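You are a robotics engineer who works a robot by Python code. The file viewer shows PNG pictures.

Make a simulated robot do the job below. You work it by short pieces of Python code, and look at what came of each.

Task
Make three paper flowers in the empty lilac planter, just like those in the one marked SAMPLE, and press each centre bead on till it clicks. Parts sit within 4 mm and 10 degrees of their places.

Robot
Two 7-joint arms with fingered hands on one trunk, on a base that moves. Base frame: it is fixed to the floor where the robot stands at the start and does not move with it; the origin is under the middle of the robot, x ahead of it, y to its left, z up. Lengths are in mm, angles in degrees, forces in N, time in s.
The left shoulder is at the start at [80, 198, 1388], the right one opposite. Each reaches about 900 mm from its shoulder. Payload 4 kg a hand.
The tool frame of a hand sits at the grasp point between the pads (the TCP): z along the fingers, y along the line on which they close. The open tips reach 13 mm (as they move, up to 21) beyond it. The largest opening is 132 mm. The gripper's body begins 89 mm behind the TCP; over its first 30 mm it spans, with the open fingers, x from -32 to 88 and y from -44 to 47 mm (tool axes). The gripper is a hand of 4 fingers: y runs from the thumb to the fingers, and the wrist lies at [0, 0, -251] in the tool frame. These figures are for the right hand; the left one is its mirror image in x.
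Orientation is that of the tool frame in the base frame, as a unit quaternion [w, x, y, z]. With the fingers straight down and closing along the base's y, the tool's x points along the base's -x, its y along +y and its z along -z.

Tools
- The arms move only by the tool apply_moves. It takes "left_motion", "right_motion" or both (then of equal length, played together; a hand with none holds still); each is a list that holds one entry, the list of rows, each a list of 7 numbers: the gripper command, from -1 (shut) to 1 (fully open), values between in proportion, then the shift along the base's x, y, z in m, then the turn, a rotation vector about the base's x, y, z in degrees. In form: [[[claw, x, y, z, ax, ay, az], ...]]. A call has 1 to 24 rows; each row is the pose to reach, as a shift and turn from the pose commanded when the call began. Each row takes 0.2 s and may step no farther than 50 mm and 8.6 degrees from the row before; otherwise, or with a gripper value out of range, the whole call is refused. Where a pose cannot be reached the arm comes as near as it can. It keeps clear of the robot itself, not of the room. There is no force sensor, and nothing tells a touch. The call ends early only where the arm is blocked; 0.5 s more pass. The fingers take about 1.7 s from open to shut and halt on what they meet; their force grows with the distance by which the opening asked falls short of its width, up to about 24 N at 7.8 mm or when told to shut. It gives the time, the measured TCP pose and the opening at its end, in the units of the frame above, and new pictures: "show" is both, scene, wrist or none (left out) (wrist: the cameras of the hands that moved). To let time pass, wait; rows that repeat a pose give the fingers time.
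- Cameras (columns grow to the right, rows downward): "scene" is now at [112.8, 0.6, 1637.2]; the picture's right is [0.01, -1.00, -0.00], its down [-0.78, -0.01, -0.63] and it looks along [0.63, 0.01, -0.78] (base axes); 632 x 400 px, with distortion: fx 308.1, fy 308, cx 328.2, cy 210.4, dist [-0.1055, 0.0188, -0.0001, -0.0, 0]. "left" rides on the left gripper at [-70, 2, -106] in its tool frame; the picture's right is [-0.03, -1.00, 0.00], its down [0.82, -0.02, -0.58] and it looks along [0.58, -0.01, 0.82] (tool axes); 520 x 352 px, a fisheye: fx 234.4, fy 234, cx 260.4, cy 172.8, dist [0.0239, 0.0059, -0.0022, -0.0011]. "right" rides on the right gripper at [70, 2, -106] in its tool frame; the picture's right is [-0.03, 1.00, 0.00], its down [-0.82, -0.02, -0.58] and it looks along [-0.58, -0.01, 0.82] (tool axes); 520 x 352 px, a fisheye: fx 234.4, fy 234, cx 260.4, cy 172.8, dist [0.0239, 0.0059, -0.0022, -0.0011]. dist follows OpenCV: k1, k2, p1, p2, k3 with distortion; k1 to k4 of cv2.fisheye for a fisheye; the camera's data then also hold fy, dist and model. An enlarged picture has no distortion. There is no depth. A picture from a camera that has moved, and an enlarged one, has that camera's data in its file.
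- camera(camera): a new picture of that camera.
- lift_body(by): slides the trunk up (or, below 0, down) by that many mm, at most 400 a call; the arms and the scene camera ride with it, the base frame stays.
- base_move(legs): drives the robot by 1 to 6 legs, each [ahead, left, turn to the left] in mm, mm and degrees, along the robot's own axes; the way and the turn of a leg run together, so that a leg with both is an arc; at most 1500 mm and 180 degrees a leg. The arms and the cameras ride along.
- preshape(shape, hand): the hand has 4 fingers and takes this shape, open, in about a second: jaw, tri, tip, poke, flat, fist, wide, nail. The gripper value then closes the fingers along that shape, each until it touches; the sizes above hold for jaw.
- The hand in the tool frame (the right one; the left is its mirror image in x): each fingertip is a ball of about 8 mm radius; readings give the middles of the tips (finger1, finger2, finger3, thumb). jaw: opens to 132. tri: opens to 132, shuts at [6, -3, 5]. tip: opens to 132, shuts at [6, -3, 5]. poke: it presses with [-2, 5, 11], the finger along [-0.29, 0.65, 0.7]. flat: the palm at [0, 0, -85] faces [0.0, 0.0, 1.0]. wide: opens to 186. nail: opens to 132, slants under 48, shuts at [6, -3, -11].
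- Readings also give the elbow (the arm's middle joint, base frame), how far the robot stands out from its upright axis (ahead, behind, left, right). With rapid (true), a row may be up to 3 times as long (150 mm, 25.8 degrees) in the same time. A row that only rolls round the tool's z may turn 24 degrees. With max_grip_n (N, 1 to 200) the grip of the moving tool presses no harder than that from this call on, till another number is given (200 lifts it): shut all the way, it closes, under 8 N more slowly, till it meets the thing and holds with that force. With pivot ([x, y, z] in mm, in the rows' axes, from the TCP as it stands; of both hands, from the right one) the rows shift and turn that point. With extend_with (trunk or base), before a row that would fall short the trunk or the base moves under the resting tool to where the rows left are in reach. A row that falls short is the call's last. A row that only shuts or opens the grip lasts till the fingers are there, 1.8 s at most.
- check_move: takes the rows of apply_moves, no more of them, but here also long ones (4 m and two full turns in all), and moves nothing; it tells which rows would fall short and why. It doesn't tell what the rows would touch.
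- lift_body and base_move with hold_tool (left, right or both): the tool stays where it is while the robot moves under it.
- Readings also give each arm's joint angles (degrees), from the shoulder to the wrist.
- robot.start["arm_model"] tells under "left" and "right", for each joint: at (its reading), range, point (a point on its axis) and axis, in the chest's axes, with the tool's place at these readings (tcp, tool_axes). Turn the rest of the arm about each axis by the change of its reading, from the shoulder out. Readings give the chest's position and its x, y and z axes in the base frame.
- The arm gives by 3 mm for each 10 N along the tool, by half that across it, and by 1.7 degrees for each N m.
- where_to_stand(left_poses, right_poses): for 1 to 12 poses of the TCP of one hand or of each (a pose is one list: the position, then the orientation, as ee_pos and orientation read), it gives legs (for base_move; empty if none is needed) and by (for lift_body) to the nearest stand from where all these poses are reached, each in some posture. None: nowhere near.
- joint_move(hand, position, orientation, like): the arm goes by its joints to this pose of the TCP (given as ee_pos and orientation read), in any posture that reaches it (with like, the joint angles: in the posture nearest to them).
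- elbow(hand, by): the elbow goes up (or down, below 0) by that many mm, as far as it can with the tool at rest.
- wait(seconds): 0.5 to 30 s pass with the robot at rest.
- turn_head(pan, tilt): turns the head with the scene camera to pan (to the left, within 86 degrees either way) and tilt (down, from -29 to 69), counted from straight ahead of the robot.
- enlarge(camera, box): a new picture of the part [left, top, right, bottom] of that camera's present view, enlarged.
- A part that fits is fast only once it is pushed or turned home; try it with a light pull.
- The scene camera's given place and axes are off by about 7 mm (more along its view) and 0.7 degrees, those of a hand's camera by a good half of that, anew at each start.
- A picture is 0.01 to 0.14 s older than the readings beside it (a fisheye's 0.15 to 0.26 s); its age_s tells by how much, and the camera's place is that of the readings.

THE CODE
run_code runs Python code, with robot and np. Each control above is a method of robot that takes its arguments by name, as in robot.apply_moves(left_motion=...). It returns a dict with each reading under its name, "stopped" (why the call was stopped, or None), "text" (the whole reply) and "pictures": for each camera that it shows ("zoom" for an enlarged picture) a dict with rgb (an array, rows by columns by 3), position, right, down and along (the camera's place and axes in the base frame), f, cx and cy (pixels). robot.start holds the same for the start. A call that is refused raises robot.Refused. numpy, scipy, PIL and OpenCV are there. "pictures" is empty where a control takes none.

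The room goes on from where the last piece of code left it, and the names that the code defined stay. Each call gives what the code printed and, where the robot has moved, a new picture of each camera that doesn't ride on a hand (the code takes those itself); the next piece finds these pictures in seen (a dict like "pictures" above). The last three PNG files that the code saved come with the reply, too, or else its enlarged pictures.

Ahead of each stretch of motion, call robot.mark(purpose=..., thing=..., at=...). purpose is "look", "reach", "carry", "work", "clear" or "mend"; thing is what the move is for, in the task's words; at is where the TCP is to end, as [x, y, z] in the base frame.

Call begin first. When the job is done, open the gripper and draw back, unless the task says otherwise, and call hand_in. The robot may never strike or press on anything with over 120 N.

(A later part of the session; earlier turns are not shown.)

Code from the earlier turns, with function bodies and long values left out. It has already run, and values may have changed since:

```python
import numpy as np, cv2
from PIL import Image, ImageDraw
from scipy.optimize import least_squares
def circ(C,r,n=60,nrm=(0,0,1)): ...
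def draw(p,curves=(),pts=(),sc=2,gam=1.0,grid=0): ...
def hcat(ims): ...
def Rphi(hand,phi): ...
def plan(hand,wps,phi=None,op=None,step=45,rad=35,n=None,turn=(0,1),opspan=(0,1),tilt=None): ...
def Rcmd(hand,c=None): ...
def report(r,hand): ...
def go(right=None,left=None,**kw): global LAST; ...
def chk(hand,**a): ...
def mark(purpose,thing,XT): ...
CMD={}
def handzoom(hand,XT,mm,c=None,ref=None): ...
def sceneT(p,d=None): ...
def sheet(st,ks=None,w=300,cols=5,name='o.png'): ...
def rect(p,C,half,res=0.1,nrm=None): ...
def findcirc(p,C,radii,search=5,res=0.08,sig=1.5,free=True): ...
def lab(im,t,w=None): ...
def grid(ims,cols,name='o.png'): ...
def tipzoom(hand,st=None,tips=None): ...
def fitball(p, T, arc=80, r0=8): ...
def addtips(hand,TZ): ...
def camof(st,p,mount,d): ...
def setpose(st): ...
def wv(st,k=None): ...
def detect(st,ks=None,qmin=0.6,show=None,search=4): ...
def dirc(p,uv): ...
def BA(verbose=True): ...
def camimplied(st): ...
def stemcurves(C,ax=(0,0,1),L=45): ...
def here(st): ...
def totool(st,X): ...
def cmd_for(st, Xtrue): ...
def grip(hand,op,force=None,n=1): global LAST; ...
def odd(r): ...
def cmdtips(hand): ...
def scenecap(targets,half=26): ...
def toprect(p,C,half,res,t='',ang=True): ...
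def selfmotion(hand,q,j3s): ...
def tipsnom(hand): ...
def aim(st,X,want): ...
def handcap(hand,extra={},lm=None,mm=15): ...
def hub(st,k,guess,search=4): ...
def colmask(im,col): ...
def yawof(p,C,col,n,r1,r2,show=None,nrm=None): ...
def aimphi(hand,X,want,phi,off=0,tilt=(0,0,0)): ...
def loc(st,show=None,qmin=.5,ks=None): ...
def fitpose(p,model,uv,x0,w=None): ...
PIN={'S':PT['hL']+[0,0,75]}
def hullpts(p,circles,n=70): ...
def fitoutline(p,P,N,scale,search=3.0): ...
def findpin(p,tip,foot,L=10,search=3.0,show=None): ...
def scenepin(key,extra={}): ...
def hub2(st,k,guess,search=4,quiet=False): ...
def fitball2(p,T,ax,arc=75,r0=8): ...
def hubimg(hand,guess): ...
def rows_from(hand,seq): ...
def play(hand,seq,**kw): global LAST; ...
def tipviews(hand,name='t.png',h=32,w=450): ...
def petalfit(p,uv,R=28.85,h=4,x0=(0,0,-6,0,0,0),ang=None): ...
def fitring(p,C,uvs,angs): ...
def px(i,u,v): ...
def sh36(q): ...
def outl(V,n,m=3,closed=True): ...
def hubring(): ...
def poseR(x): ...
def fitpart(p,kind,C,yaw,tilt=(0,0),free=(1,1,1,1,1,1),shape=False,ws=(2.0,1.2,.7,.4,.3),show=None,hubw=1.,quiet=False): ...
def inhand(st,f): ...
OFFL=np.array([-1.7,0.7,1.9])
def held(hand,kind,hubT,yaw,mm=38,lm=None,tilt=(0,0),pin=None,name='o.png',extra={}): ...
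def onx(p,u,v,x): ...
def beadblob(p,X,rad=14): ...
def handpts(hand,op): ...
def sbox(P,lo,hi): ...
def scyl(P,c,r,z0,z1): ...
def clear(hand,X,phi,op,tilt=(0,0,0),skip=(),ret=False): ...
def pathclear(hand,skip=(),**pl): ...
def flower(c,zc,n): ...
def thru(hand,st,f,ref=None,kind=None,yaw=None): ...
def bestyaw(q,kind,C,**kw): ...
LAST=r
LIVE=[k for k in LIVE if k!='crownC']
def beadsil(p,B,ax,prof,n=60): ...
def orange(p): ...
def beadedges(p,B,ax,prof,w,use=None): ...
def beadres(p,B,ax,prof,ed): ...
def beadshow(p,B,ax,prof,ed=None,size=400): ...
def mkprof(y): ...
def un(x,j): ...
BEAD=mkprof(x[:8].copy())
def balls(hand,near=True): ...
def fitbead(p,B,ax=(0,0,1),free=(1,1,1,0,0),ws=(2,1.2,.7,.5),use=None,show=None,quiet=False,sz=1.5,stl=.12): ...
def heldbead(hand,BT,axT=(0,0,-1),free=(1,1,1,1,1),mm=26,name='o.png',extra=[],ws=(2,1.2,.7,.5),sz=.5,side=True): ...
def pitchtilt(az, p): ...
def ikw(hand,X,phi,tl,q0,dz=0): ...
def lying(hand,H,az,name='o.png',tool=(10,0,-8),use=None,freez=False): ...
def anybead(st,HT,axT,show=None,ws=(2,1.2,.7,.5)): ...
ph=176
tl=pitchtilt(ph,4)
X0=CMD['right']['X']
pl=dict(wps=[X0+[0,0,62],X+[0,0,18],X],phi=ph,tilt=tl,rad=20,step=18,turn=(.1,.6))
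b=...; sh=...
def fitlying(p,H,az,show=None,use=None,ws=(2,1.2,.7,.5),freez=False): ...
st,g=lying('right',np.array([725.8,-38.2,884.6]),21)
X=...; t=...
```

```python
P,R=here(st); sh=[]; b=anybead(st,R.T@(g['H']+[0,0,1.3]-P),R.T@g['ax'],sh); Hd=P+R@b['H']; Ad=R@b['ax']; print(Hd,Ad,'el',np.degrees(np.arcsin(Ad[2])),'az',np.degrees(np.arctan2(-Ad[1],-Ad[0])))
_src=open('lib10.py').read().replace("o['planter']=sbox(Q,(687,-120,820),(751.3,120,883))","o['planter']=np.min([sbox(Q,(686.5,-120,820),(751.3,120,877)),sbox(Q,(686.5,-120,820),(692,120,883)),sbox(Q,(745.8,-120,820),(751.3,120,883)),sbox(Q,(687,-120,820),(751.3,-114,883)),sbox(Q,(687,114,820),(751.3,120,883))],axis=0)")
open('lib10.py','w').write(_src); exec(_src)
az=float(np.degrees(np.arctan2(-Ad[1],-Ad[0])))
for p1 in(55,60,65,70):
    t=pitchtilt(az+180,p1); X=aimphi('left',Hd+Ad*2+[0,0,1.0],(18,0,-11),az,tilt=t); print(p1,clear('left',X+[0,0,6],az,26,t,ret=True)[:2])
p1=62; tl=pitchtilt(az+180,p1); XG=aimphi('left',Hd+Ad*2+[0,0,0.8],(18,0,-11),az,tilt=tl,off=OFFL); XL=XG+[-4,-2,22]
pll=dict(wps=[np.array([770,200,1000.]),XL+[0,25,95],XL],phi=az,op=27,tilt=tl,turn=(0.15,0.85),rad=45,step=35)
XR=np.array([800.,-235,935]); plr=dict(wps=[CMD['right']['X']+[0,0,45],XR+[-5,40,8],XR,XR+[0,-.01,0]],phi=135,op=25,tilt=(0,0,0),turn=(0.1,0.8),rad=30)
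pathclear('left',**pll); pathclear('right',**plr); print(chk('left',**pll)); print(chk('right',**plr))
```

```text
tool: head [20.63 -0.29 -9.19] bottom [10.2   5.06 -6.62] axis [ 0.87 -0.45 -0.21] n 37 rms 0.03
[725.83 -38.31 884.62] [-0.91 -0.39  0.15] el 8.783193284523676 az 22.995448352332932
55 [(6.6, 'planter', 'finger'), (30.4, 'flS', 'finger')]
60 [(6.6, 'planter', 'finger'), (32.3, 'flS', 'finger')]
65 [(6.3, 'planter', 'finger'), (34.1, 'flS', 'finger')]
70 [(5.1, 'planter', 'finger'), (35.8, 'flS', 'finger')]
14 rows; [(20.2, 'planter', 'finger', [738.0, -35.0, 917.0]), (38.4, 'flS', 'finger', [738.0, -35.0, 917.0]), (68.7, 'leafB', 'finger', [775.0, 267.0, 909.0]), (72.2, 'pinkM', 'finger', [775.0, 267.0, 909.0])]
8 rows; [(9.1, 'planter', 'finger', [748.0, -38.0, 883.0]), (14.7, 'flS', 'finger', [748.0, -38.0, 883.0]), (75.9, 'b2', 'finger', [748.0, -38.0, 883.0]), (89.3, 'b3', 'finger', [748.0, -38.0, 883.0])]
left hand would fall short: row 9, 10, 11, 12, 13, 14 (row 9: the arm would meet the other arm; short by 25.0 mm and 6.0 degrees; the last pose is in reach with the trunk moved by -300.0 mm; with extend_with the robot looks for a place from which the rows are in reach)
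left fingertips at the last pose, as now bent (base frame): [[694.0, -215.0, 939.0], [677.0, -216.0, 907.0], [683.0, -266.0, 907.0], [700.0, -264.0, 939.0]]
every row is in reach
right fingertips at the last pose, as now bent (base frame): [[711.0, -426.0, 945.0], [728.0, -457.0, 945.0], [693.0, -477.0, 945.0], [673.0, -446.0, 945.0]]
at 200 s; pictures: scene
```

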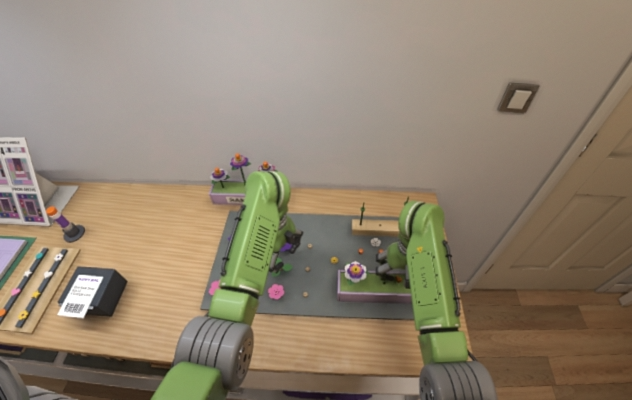

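```python
def chk2(right,left):
    N=max(len(plan('right',**right)[0]),len(plan('left',**left)[0]))
    return robot.check_move(right_motion=[plan('right',**{**right,'n':N})[0]],left_motion=[plan('left',**{**left,'n':N})[0]])['text']
for XR in([760,-330,945.],[700,-400,945.]):
    XR=np.array(XR); plr=dict(wps=[CMD['right']['X']+[0,0,60],XR+[20,60,5],XR],phi=135,op=25,tilt=(0,0,0),turn=(0.1,0.8),rad=30)
    print(chk2(plr,{**pll,'wps':pll['wps']+[XG]}))
```

```text
left hand would fall short: row 10, 11, 12, 13 (row 10: the arm would meet the other arm; short by 17.0 mm and 4.0 degrees; the last pose is in reach with the trunk moved by 50.0 mm; with extend_with the robot looks for a place from which the rows are in reach)
left fingertips at the last pose, as now bent (base frame): [[698.0, -214.0, 917.0], [681.0, -216.0, 885.0], [687.0, -265.0, 885.0], [704.0, -263.0, 917.0]]
right fingertips at the last pose, as now bent (base frame): [[646.0, -506.0, 955.0], [663.0, -537.0, 955.0], [628.0, -557.0, 955.0], [608.0, -526.0, 955.0]]
every row is in reach
left fingertips at the last pose, as now bent (base frame): [[698.0, -214.0, 917.0], [681.0, -216.0, 885.0], [687.0, -265.0, 885.0], [704.0, -263.0, 917.0]]
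right fingertips at the last pose, as now bent (base frame): [[568.0, -556.0, 955.0], [586.0, -588.0, 955.0], [551.0, -607.0, 955.0], [531.0, -577.0, 955.0]]
at 200 s; pictures: scene
```

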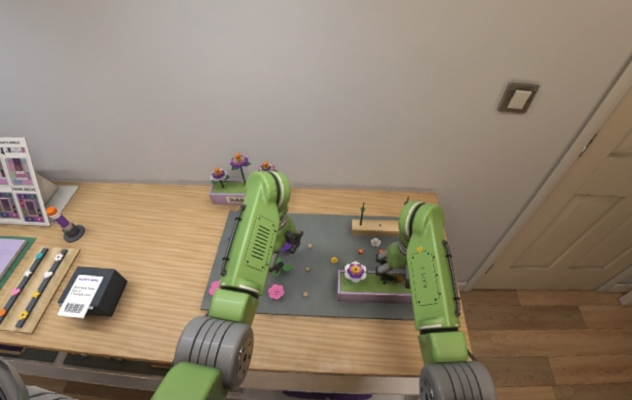

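```python
XR=np.array([690,-410,945.]); plr=dict(wps=[CMD['right']['X']+[0,0,62],XR+[25,70,5],XR],phi=135,op=25,tilt=(0,0,0),turn=(0.15,0.8),rad=30)
print(chk2(plr,pll)[:60])
mark('mend','fallen centre bead',XG)
r=go(right=plr,left=pll,settle=3,max_grip_n=20)
st=handcap('left',{'big':(18,0,0,60)},lm=LIVE); st['z']['bead']=handzoom('left',Hd,17); P,R=here(st); sh=[]
draw(wv(st,'big'),[circ(Hd,7.4)],sc=2,gam=.7).save('a.png')
b=anybead(st,R.T@(Hd-P),R.T@Ad,sh,ws=(3,2,1.2,.7,.5)); print(P+R@b['H'],R@b['ax']); hcat([draw(wv(st),sc=2)]+sh).save('o.png')
```

```text
every row is in reach
left fingertips at the last pose, as n
right t 204.0 cmd [ 690. -410.  945.] phi 135 read-cmd [ 0.45 -0.1  -2.  ] fk-cmd [-0.72 -0.38 -2.3 ] rot [-0.03 -0.11  0.22] gap 25.1 chest z 1360.5 stopped None
   q [44.2, 12.7, 47.8, 45.6, 130.1, 134.3, 41.8] tips [[17.8, 19.3, -10.6], [-18.3, 20.3, -9.6], [-18.2, -20.9, -10.9], [19.5, -21.4, -9.8]]
left t 204.0 cmd [738.43 -34.69 916.55] phi 23.0 read-cmd [-0.67  2.25  2.25] fk-cmd [-2.6   1.69  1.15] rot [ 0.13  0.08 -0.05] gap 27.0 chest z 1360.5 stopped None
   q [-65.2, 18.9, 29.0, 33.8, 86.3, 100.7, -25.2] tips [[-18.0, 21.9, -10.8], [17.8, 21.4, -11.3], [17.7, -22.5, -10.7], [-18.2, -20.3, -11.3]]
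loc left ['hR', 'crownA', 'whiteS', 'crownB'] dropped [] d [-1.03 -2.29  0.38  0.13  0.07  0.07] maxres 0.04 true-cmd [-1.7  -0.04  2.63]
  tool: head [35.28  0.83  5.51] bottom [31.42  0.87 16.87] axis [ 0.32 -0.   -0.95] n 44 rms 0.03
[725.56 -38.41 885.46] [-0.91 -0.39  0.16]
at 204 s; pictures: scene, a.png, o.png
```

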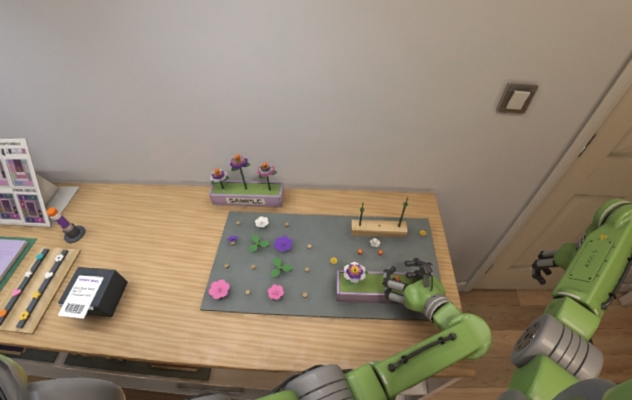

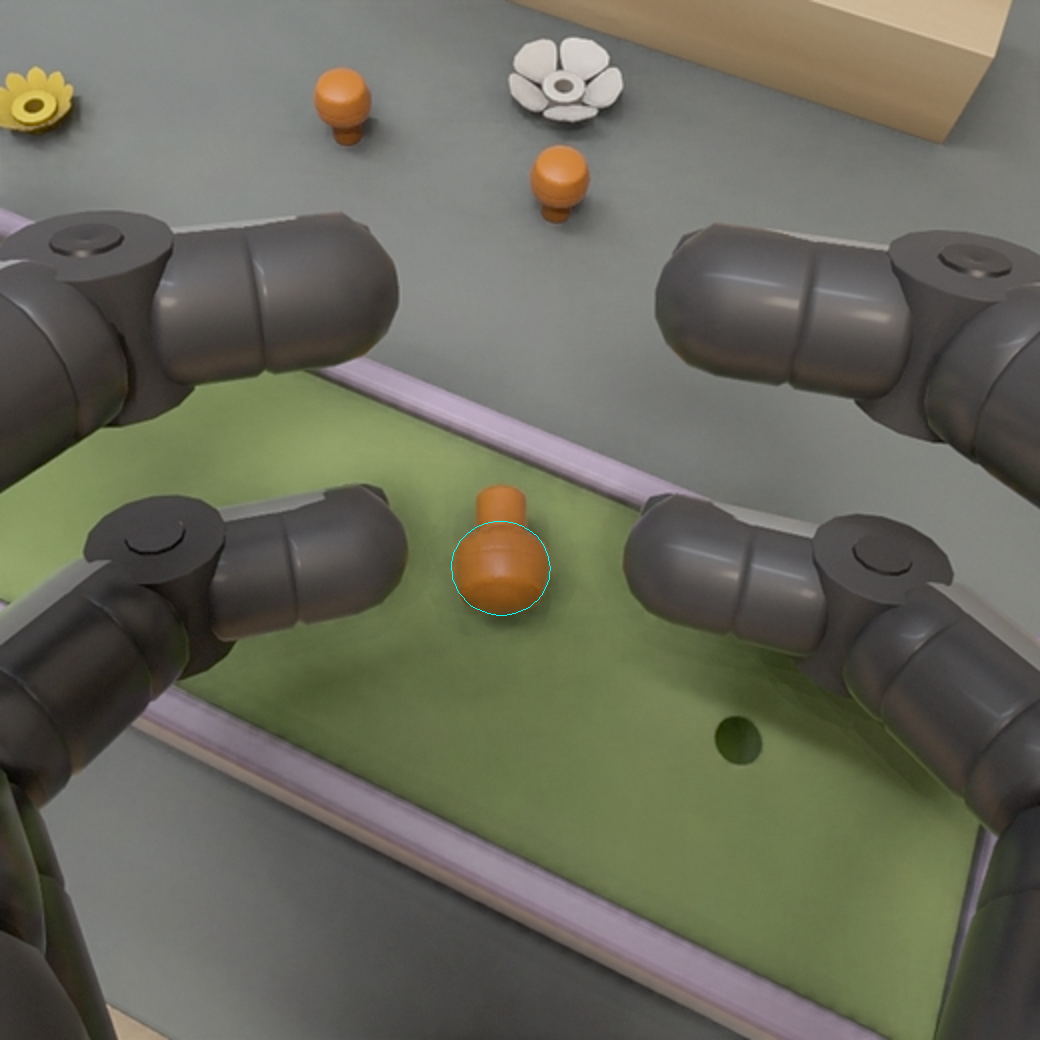

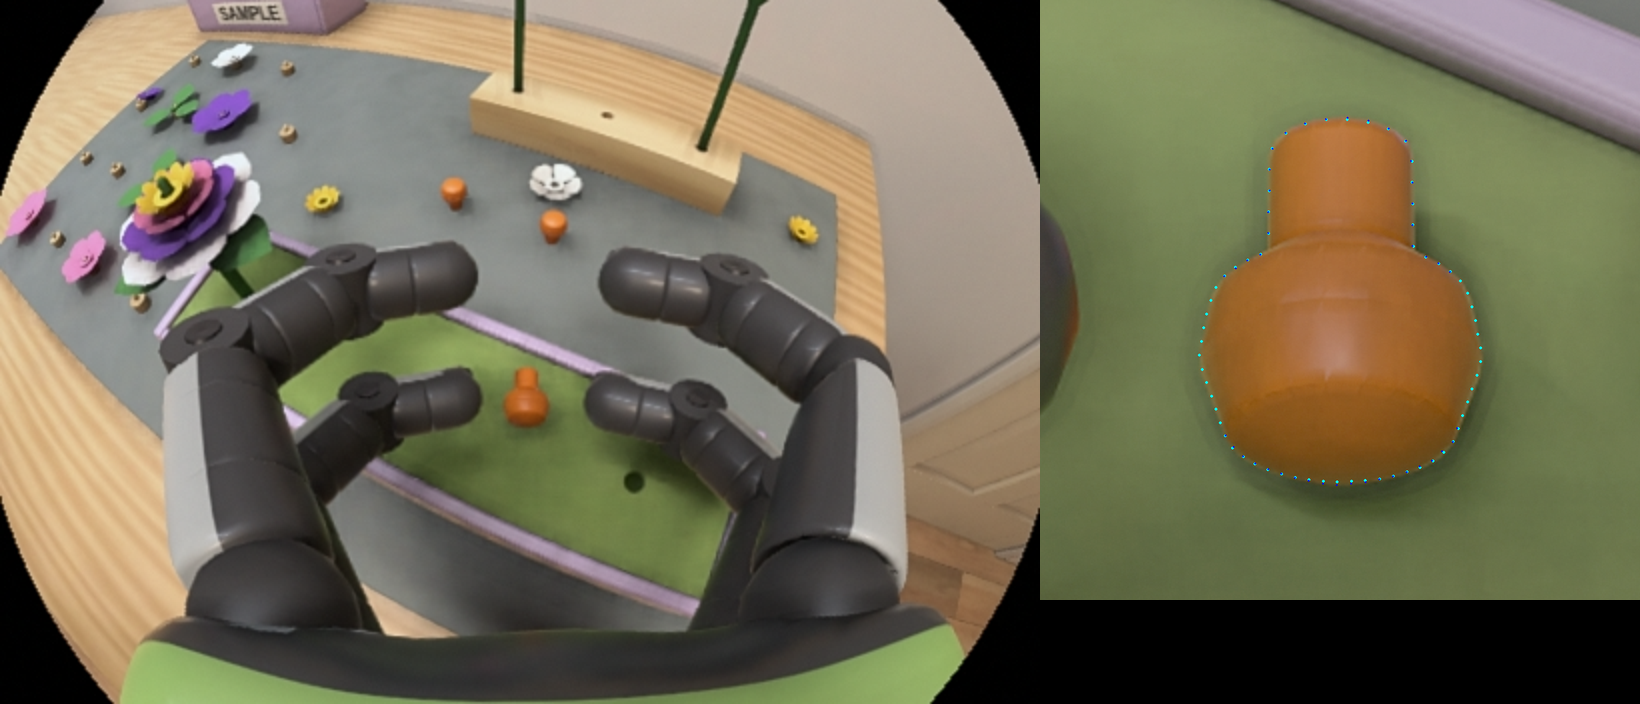

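```python
Hw=P+R@b['H']; Hw=Hw+(Hd-Hw)*0.4; Aw=R@b['ax']
X=aim(st,Hw+Aw*0.3+[0,0,0.5],(18,0,-11))+[0,-0.3,0.6]; print(X); ph=CMD['left']['phi']
r=play('left',[(X+[-2,-1,15],ph,27),(X+[0,0,7],ph,27),(X+[0,0,2],ph,27),(X,ph,27),(X,ph,27),(X,ph,27)])
st=handcap('left',{'big':(18,0,-11,34),'bead':(18,0,-9,16)},lm=LIVE); P,R=here(st); sh=[]
b=anybead(st,R.T@(Hw-P),R.T@Aw,sh,ws=(3,2,1.2,.7,.5)); print(P+R@b['H'],R@b['ax'])
hcat([draw(wv(st,'big'),sc=2,gam=.7).resize((900,900))]+sh).save('o.png')
bb=balls('left',near=False); print(bb)
```

```text
[743.84 -31.69 894.36]
left t 205.2 cmd [743.84 -31.69 894.36] phi 23.0 read-cmd [-1.94  0.77  2.94] fk-cmd [-2.53  1.07  2.21] rot [0.23 0.12 0.01] gap 27.1 chest z 1360.6 stopped None
   q [-64.5, 22.2, 24.2, 31.2, 87.2, 97.3, -20.3] tips [[-18.0, 21.9, -10.8], [17.8, 21.4, -11.3], [17.7, -22.5, -10.7], [-18.2, -20.3, -11.3]]
loc left ['hR', 'crownA', 'whiteS', 'crownB'] dropped [] d [-0.15 -0.37  0.11  0.06 -0.    0.07] maxres 0.04 true-cmd [-2.09  0.4   3.04]
  tool: head [19.01 -0.31 -9.84] bottom [15.15 -0.27  1.53] axis [ 0.32 -0.   -0.95] n 43 rms 0.05
[725.65 -38.43 885.23] [-0.91 -0.39  0.16]
[(array([ 17.8 ,  21.13, -11.31]), np.float64(8.039479210820318)), (array([ 17.7 , -22.1 , -11.68]), np.float64(8.244301098735727))]
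at 205 s; pictures: scene, o.png
```

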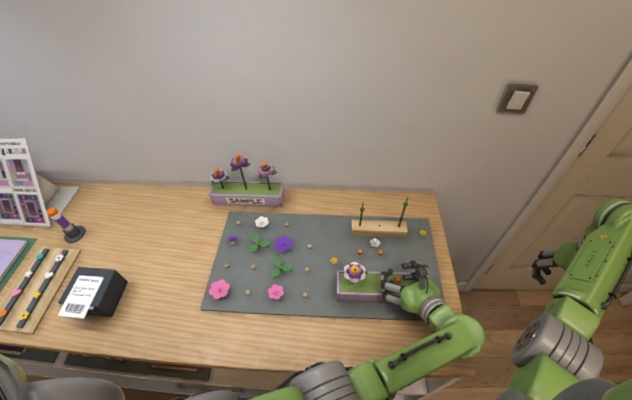

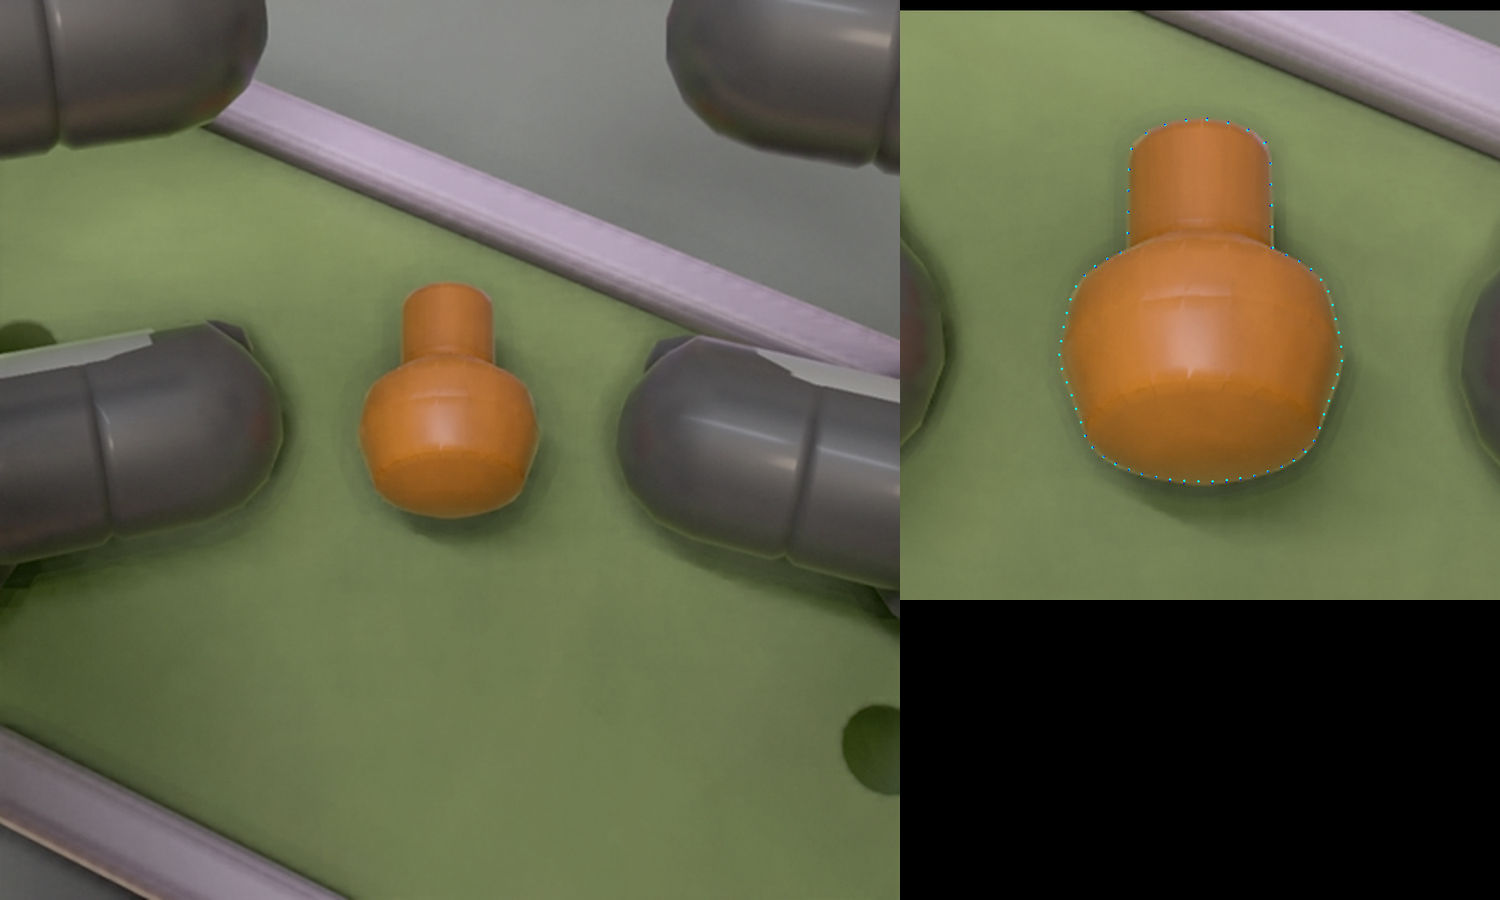

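```python
X=CMD['left']['X']+[0.5,0.2,-1.6]
r=play('left',[(X,ph,27),(X,ph,27),(X,ph,0)],max_grip_n=5)
def beadnow(hand,b,mm=34,name='o.png',ws=(3,2,1.2,.7,.5),curves=()):
    st=handcap(hand,{'big':(*b['B'],mm),'bead':(*(b['H']-2*b['ax']),16)},lm=LIVE); P,R=here(st); sh=[]
    b=anybead(st,b['H'],b['ax'],sh,ws=ws); b['Hw']=P+R@b['H']; b['Bw']=P+R@b['B']; b['aw']=R@b['ax']; print('  world bottom',b['Bw'].round(2),'tilt',np.degrees(b['aw'][:2]).round(1))
    hcat([draw(wv(st,'big'),curves,sc=2,gam=.7).resize((900,900),Image.LANCZOS)]+sh).save(name); return st,b
st,b=beadnow('left',dict(H=np.array([18.2,-0.3,-10.8]),ax=b['ax'],B=np.array([14.4,-.3,0.6])))
```

```text
left t 207.7 cmd [744.34 -31.49 892.76] phi 23.0 read-cmd [ 0.03 -0.06  2.14] fk-cmd [-1.64  1.45  2.32] rot [ 0.    0.04 -0.27] gap 4.3 chest z 1360.5 stopped None
   q [-64.3, 22.4, 23.9, 31.1, 87.4, 96.9, -20.0] tips [[-17.5, 3.6, -10.4], [18.1, 13.5, -12.0], [18.4, -13.3, -11.7], [-17.8, -8.6, -11.7]]
loc left ['hR', 'crownA', 'whiteS', 'crownB'] dropped [] d [-1.2  -0.36  1.9   0.06  0.08  0.19] maxres 0.04 true-cmd [-1.16 -0.42  4.04]
  tool: head [ 19.22   0.35 -11.23] bottom [15.41  0.35  0.15] axis [ 0.32  0.   -0.95] n 44 rms 0.06
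  world bottom [736.47 -34.35 883.13] tilt [-52.  -22.1]
at 208 s; pictures: scene, o.png
```

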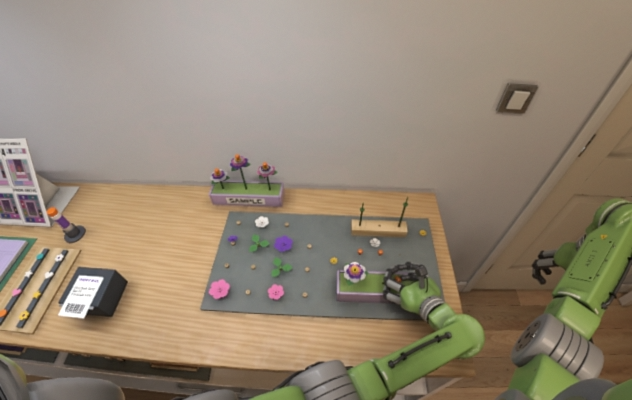

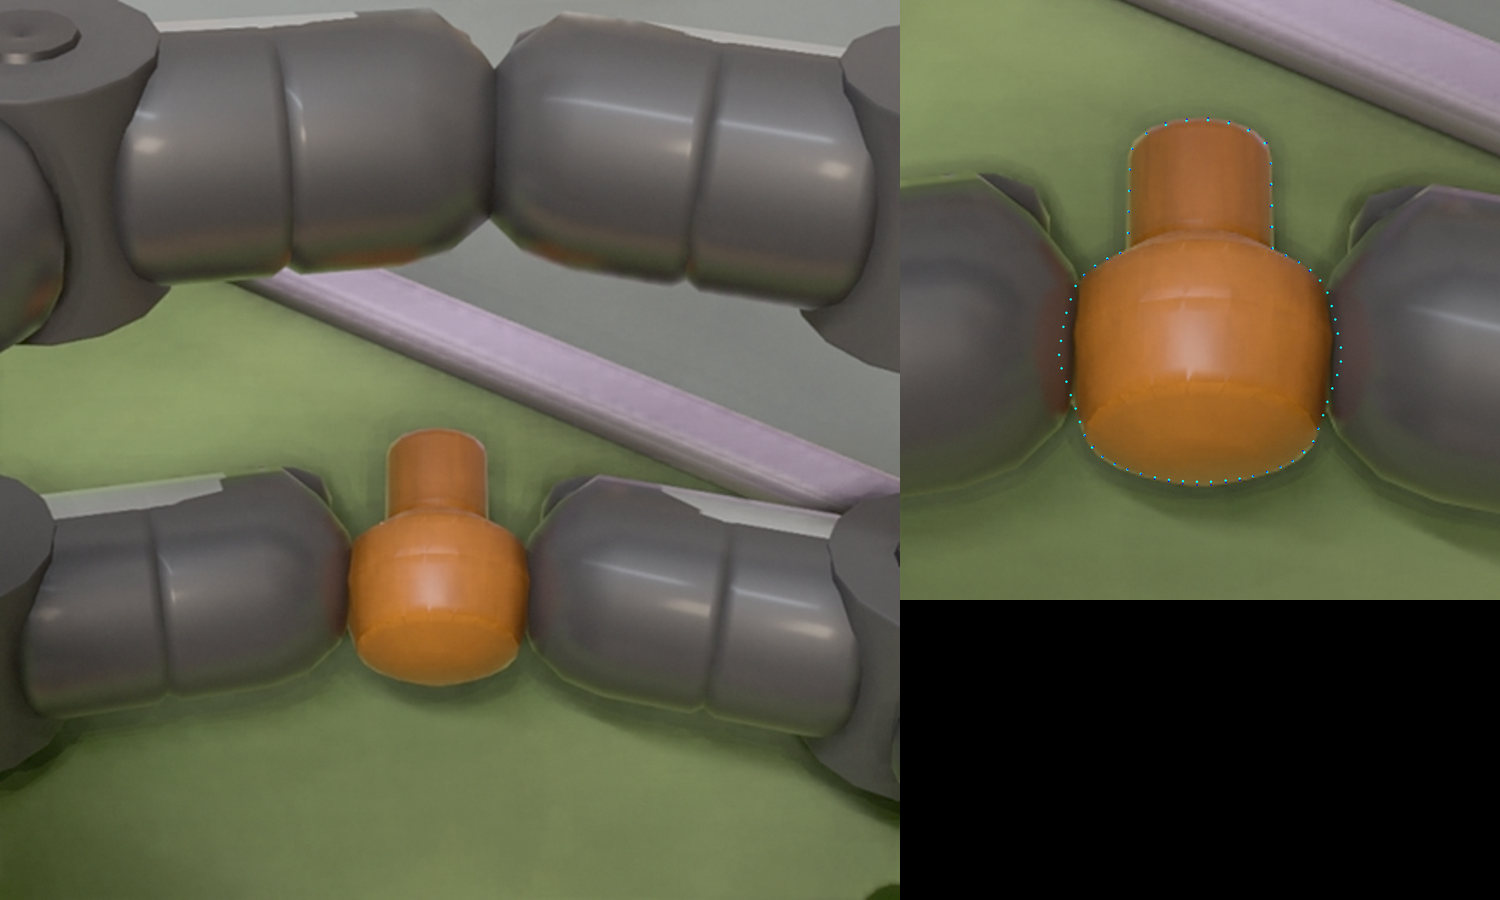

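```python
X=CMD['left']['X']
r=play('left',[(X+[0,0,3],ph,0),(X+[0,0,9],ph,0),(X+[0,0,9],ph,0),(X+[0,0,9],ph,0)])
st,b=beadnow('left',b)
def leveltilt(hand,axT,phi):
    a=Rphi(hand,phi)@np.array(axT); v=np.cross(a,[0,0,1.]); return np.degrees(v/np.linalg.norm(v)*np.arccos(a[2]/np.linalg.norm(a)))
Cx=np.array(LAST['chest axes']).T; CP=np.array(LAST['chest position'])
for p2 in(23,45,70,90,110):
    t=leveltilt('left',b['ax'],p2); X=aimphi('left',PIN['S']+[0,0,3],b['B'],p2,tilt=t)
    print(p2,t.round(1),ikw('left',X,p2,t,[-33,0,55,45,125,145,p2-110]),clear('left',X-[0,0,9.5],p2,0,t,ret=True)[0])
```

```text
left t 208.6 cmd [744.34 -31.49 901.76] phi 23.0 read-cmd [-2.61  1.15 -0.26] fk-cmd [-2.5   2.15  0.07] rot [0.23 0.12 0.01] gap 4.2 chest z 1360.5 stopped None
   q [-64.4, 21.0, 25.6, 32.2, 87.0, 98.0, -21.8] tips [[-17.5, 3.6, -10.4], [18.1, 13.5, -12.0], [18.4, -13.3, -11.7], [-17.8, -8.6, -11.7]]
loc left ['hR', 'crownA', 'whiteS', 'crownB'] dropped [] d [ 0.65 -0.76  1.17  0.05  0.11  0.04] maxres 0.05 true-cmd [-1.96  0.38  0.91]
  tool: head [ 19.24   0.24 -11.62] bottom [15.43  0.23 -0.24] axis [ 0.32  0.   -0.95] n 45 rms 0.05
  world bottom [735.38 -33.76 889.17] tilt [-52.  -22.1]
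23 [-7.2 17.1  0. ] ([-24, 21, 46, 32, 135, 147, -99], 0.0) (-0.8, 'flS', 'finger')
45 [-13.1  13.1   0. ] ([-22, 13, 50, 42, 142, 143, -75], 0.0) (-0.9, 'flS', 'finger')
70 [-17.4   6.4   0. ] ([-21, 3, 52, 53, 148, 137, -46], 0.0) (-0.9, 'flS', 'finger')
90 [-18.5   0.1   0. ] ([-22, -4, 54, 62, 150, 131, -21], 0.0) (-0.9, 'flS', 'finger')
110 [-17.4  -6.3   0. ] ([-24, -10, 54, 70, 150, 125, 3], 0.0) (-0.8, 'flS', 'finger')
at 209 s; pictures: scene, o.png
```

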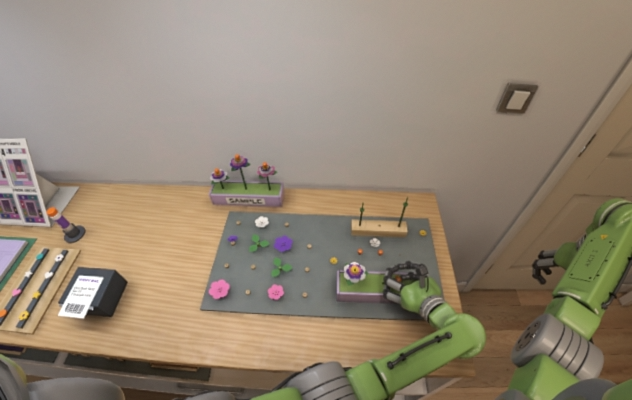

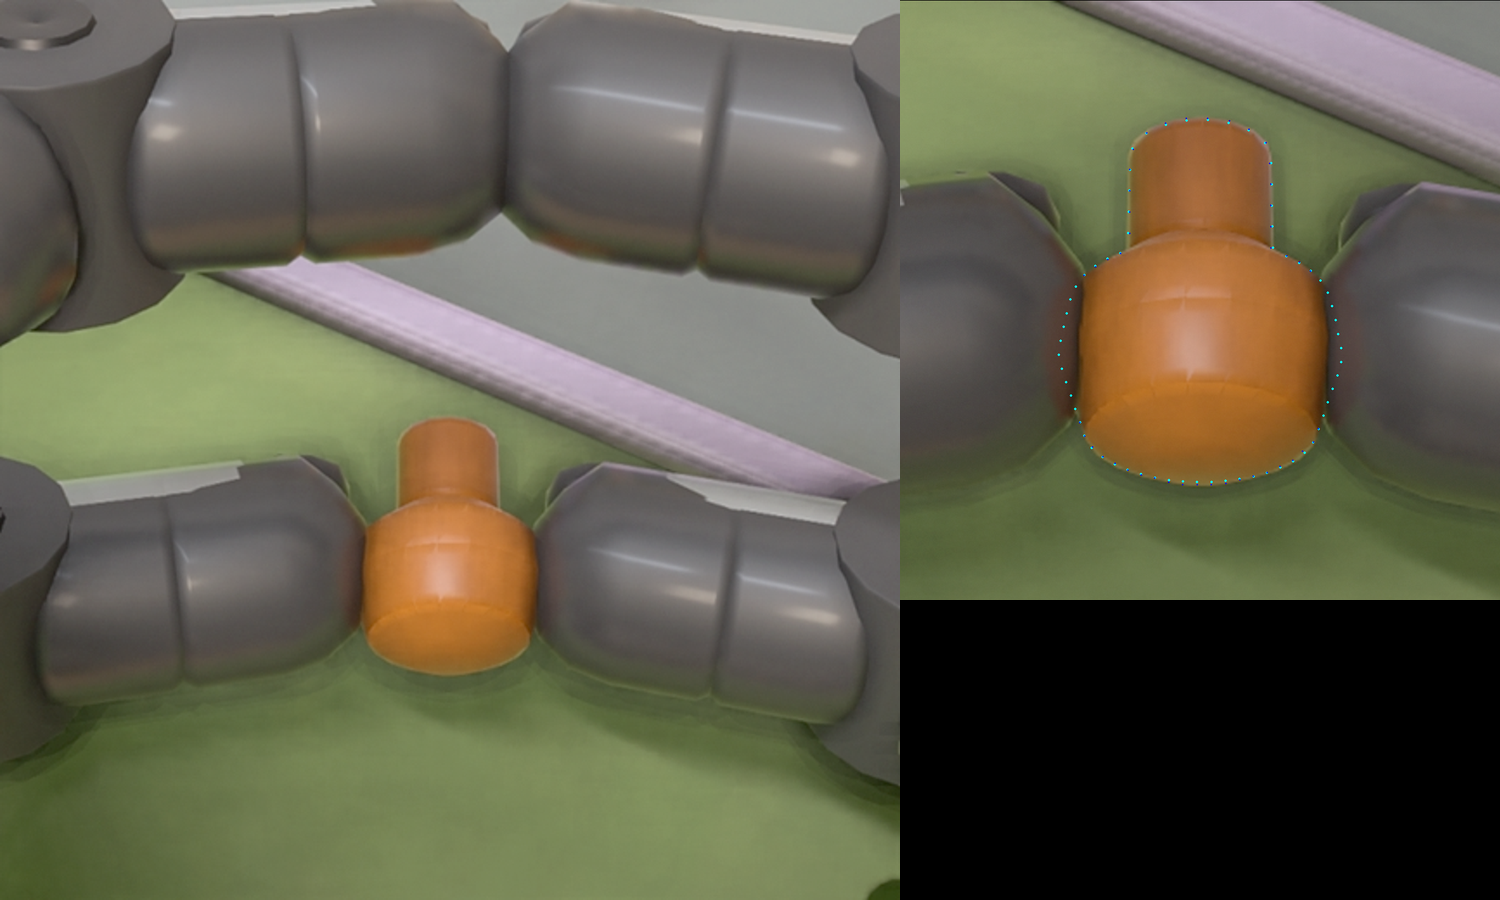

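```python
ph=70; tl=leveltilt('left',b['ax'],ph); X0=CMD['left']['X']
X=aimphi('left',PIN['S']+[0,0,3.5],b['B'],ph,tilt=tl,off=np.array([-1.7,0.5,1.6]))
pl=dict(wps=[X0+[0,0,70],X+[3,-35,32],X+[0,0,16],X],phi=ph,tilt=tl,rad=30,step=25,turn=(.05,.8))
pathclear('left',**pl); t=chk('left',**pl); print(t)
if t.startswith('every'):
    mark('carry','centre bead',X-[0,0,10])
    r=go(left=pl,settle=3)
    st,b=beadnow('left',b,curves=[circ(PIN['S'],0.9)])
    sh=[]; p=wv(st,'big')
    fc=fitpart(p,'C',np.array([719.6,80.1,944.6]),29.1,free=(1,1,1,0,0,0),show=sh); fs=fitpart(p,'S',np.array([720.1,79.4,940.2]),70.1,free=(1,1,1,0,0,0),hubw=0,show=sh); hcat(sh).save('a.png')
```

```text
15 rows; [(7.3, 'flS', 'finger', [726.0, 93.0, 948.0]), (9.4, 'planter', 'finger', [744.0, -31.0, 904.0]), (110.8, 'b2', 'finger', [744.0, -31.0, 904.0]), (115.4, 'b3', 'finger', [744.0, -31.0, 904.0])]
every row is in reach
left fingertips at the last pose, as now bent (base frame): [[731.0, -94.0, 955.0], [703.0, -115.0, 967.0], [725.0, -131.0, 967.0], [741.0, -101.0, 955.0]]
left t 212.3 cmd [726.49  93.2  948.47] phi 70 read-cmd [-1.07  0.99  1.63] fk-cmd [-3.24  1.41  2.11] rot [-0.02 -0.15 -0.18] gap 4.2 chest z 1362.0 stopped None
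   q [-21.3, 2.3, 52.5, 53.7, 147.6, 137.0, -45.8] tips [[-17.5, 3.6, -10.4], [18.1, 13.5, -12.0], [18.4, -13.3, -11.7], [-17.8, -8.6, -11.7]]
loc left ['whiteS'] dropped [] d [-0.12  0.19 -0.16  0.01  0.01  0.  ] maxres 0.0 true-cmd [-1.19  1.18  1.47]
  tool: head [ 18.96   0.35 -11.87] bottom [15.16  0.38 -0.49] axis [ 0.32 -0.   -0.95] n 44 rms 0.03
  world bottom [720.05  81.16 955.22] tilt [0.1 0. ]
C hub [719.29  80.13 945.04] tilt [0. 0.] yaw 29.1 q 0.71
S hub [719.84  79.07 940.52] tilt [0. 0.] yaw 70.1 q 0.67
at 212 s; pictures: scene, o.png, a.png
```

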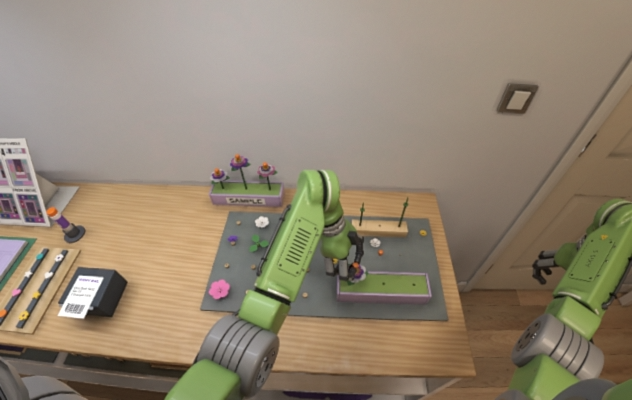

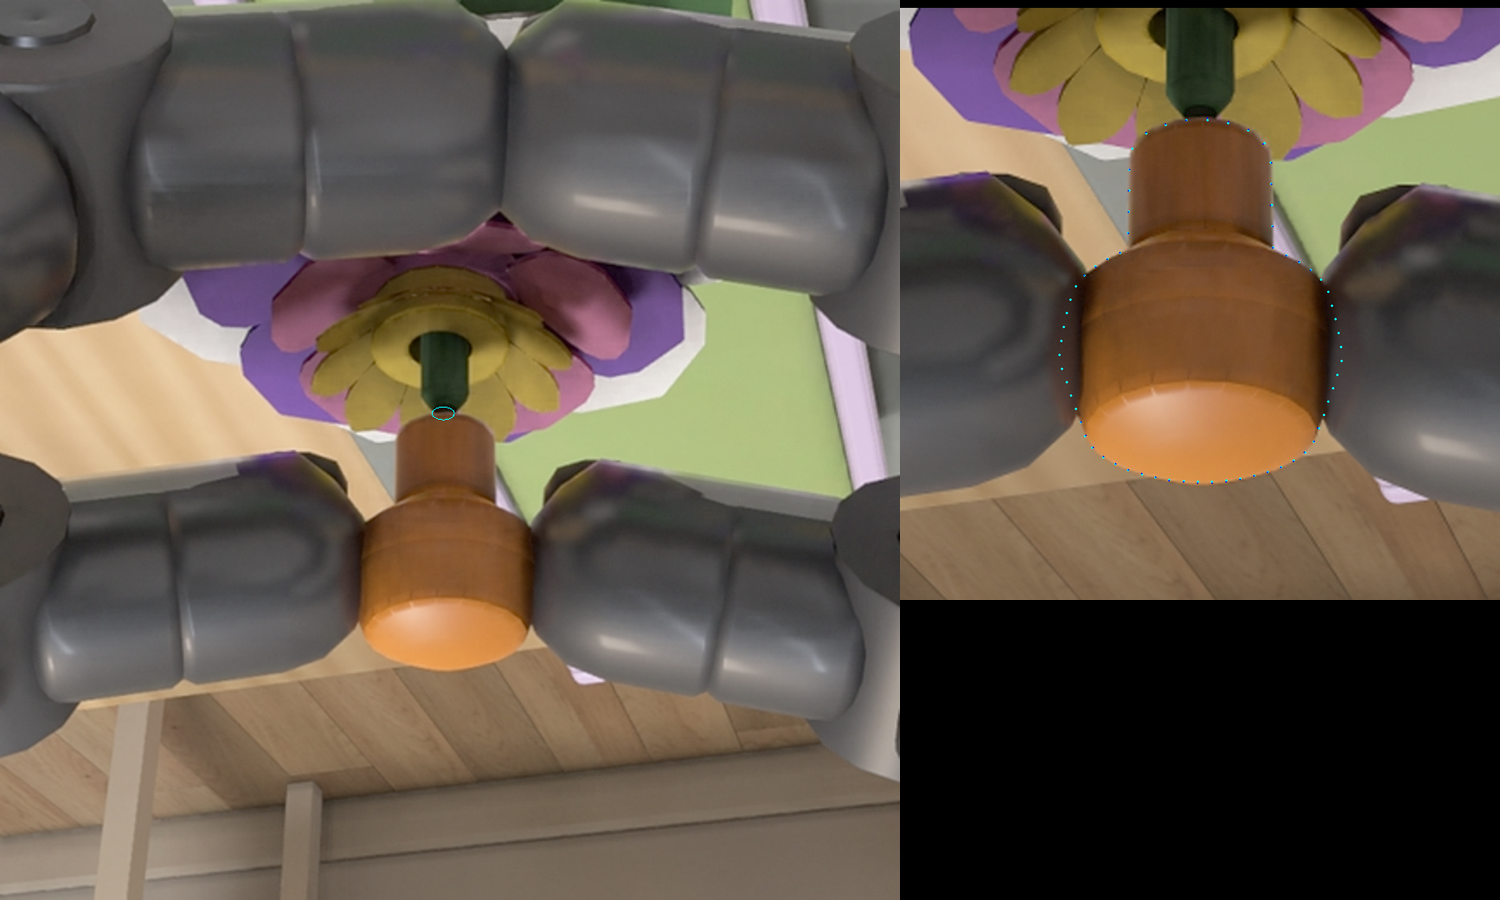

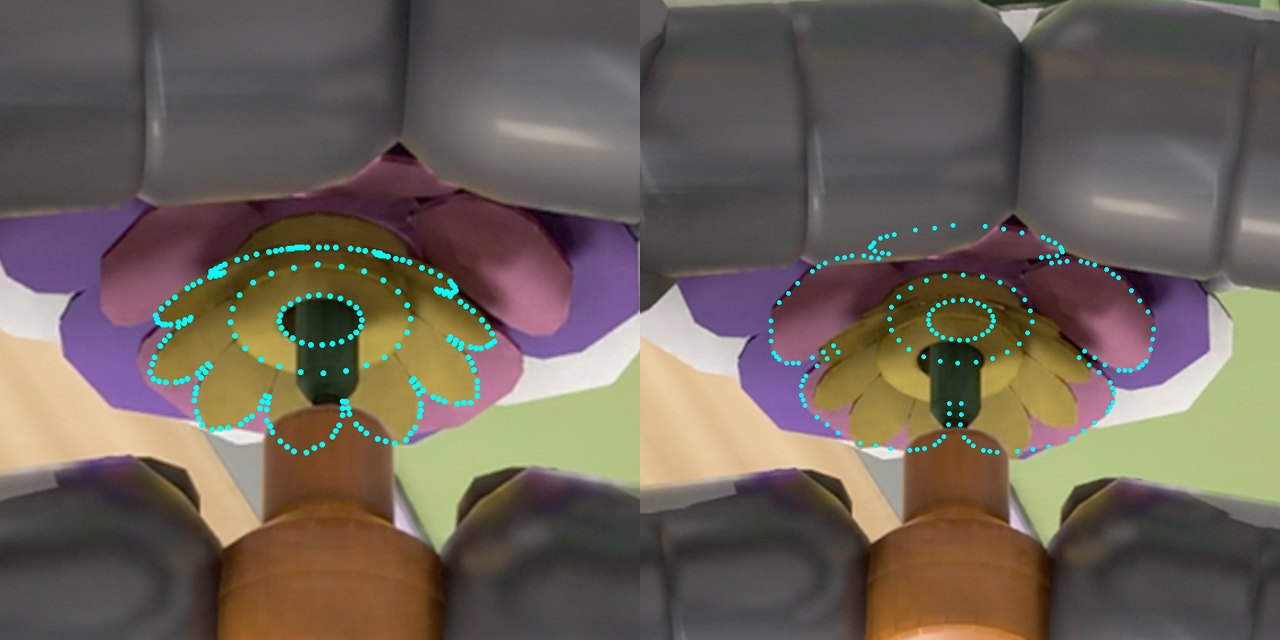

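```python
ss=scenecap({'f':np.array([720,80,952.])},half=17)
try: loc(ss)
except Exception as e: print(e)
q=wv(ss,'f'); print(q['rgb'].shape)
draw(q,[circ(b['Bw'],3.92),circ(b['Bw']+[0,0,16.66],6.02),circ(fc['C'],5.72)],sc=2,gam=.7).save('o.png')
```

```text
loc: no landmarks
(396, 632, 3)
at 212 s; pictures: o.png
```

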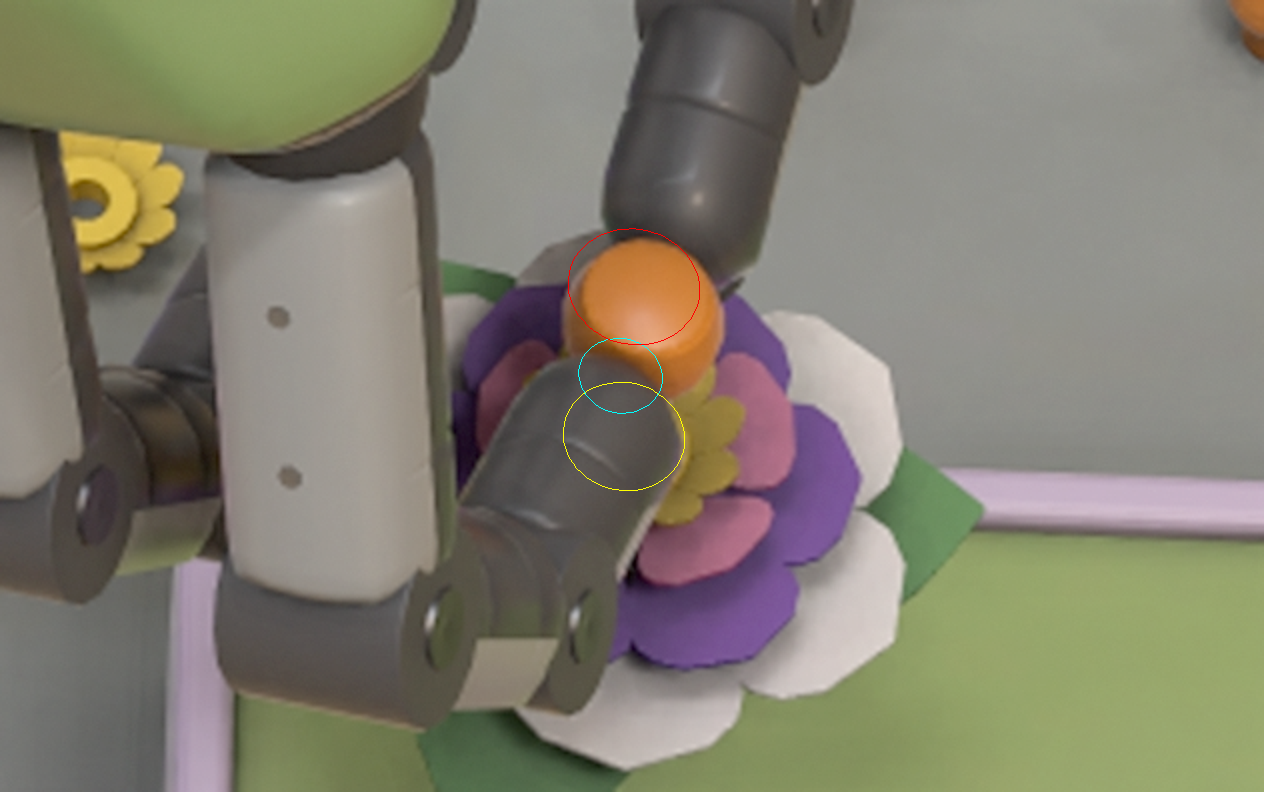

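```python
sh=[]
f1=fitpart(q,'S',fs['C']+[-1,-1,0],70.1,free=(1,1,0,0,0,0),hubw=0,show=sh,ws=(1.5,1,.6,.4))
f2=fitpart(q,'C',fc['C']+(f1['C']-fs['C']),29.1,free=(1,1,0,0,0,0),hubw=0,show=sh,ws=(.8,.5,.4))
g2=fitbead(q,b['Bw']+(f1['C']-fs['C']),b['aw'],free=(1,1,0,0,0),show=sh,use=lambda E:(E[:,1]>128)&(E[:,1]<178))
print('shift S',f1['C']-fs['C'],'C',f2['C']-fc['C'],'bead',g2['B']-b['Bw']); hcat(sh).save('o.png')
```

```text
S hub [719.57  78.94 940.52] tilt [0. 0.] yaw 70.1 q 0.66
C hub [718.76  79.77 945.04] tilt [0. 0.] yaw 29.1 q 0.68
bead bottom [718.75  79.94 955.22] head [718.78  79.94 967.22] tilt [0.1 0. ] n 16 shank 0 rms 0.06
shift S [-0.27 -0.14  0.  ] C [-0.53 -0.36  0.  ] bead [-1.3  -1.22  0.  ]
at 212 s; pictures: o.png
```

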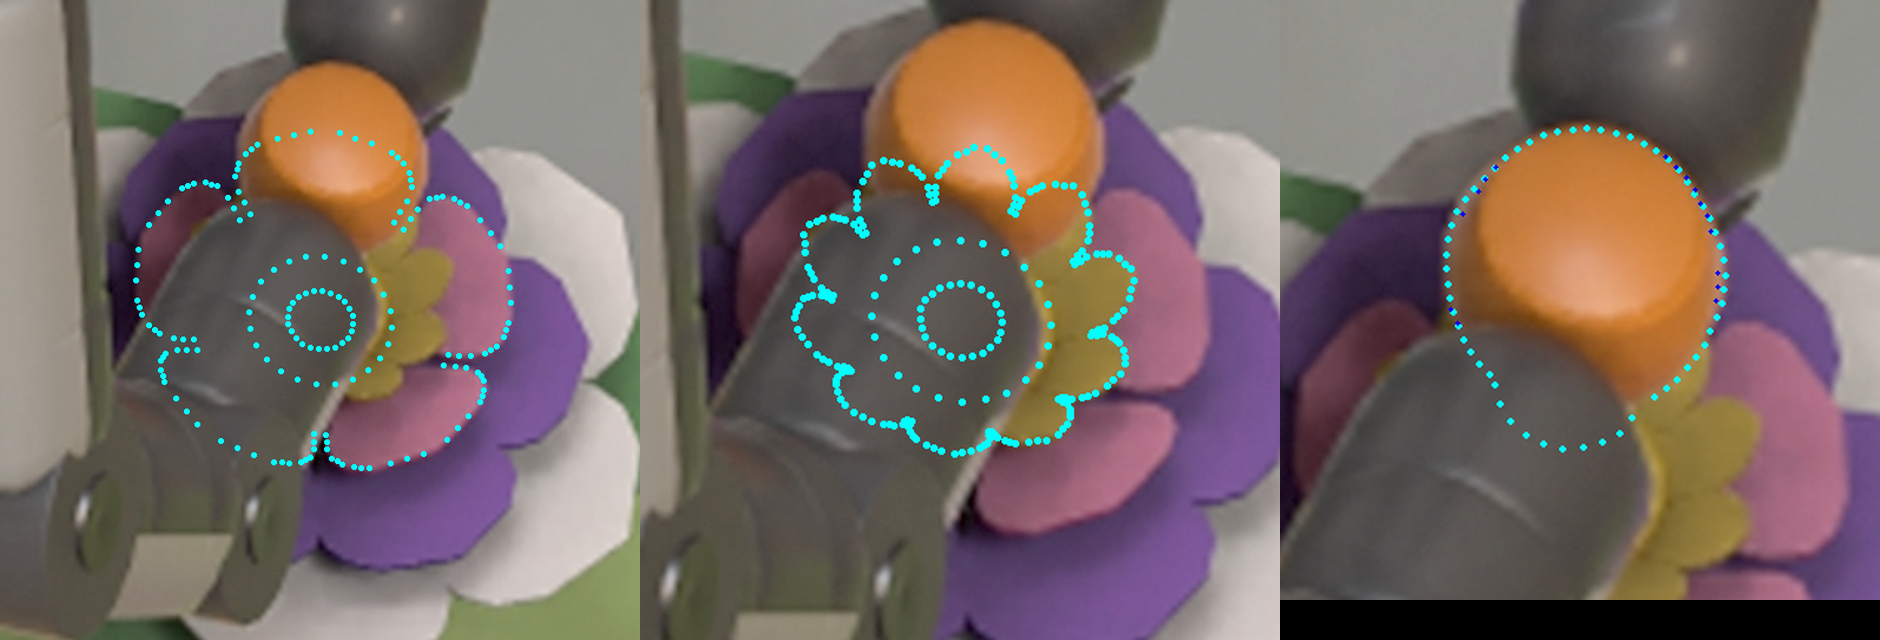

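```python
X=CMD['left']['X']+[-0.05,-0.15,0]
r=play('left',[(X-[0,0,1.5],ph,0),(X-[0,0,3.5],ph,0),(X-[0,0,5.3],ph,0),(X-[0,0,5.3],ph,0),(X-[0,0,5.3],ph,0)])
def beadcrown(hand,b,C0,yaw=29.3,name='o.png'):
    st,b=beadnow(hand,b,name=name,ws=(1.5,1,.7,.5)); sh=[]
    fc=fitpart(wv(st,'big'),'C',C0,yaw,free=(1,1,1,0,0,0),show=sh,hubw=.3); print('  bead bottom - crown top',(b['Bw']-fc['C']).round(2)); return st,b,fc
st,b,fc=beadcrown('left',b,fc['C'])
```

```text
left t 213.4 cmd [726.44  93.05 943.17] phi 70 read-cmd [-0.98  1.36  1.03] fk-cmd [-2.65  1.13  2.36] rot [ 0.07 -0.07 -0.2 ] gap 4.2 chest z 1362.0 stopped None
   q [-21.3, 2.5, 51.6, 53.8, 148.4, 135.9, -45.2] tips [[-17.5, 3.6, -10.4], [18.1, 13.5, -12.0], [18.4, -13.3, -11.7], [-17.8, -8.6, -11.7]]
loc left ['whiteS'] dropped [] d [-0.17 -0.72  0.33 -0.02 -0.01 -0.02] maxres 0.01 true-cmd [-1.15  0.64  1.36]
  tool: head [ 18.78   0.39 -12.07] bottom [14.87  0.4  -0.73] axis [ 0.33 -0.   -0.94] n 43 rms 0.03
  world bottom [720.13  80.8  949.93] tilt [-0.1 -0.5]
C hub [719.39  80.09 944.82] tilt [0. 0.] yaw 29.3 q 0.72
  bead bottom - crown top [0.74 0.71 5.12]
at 213 s; pictures: scene, o.png
```

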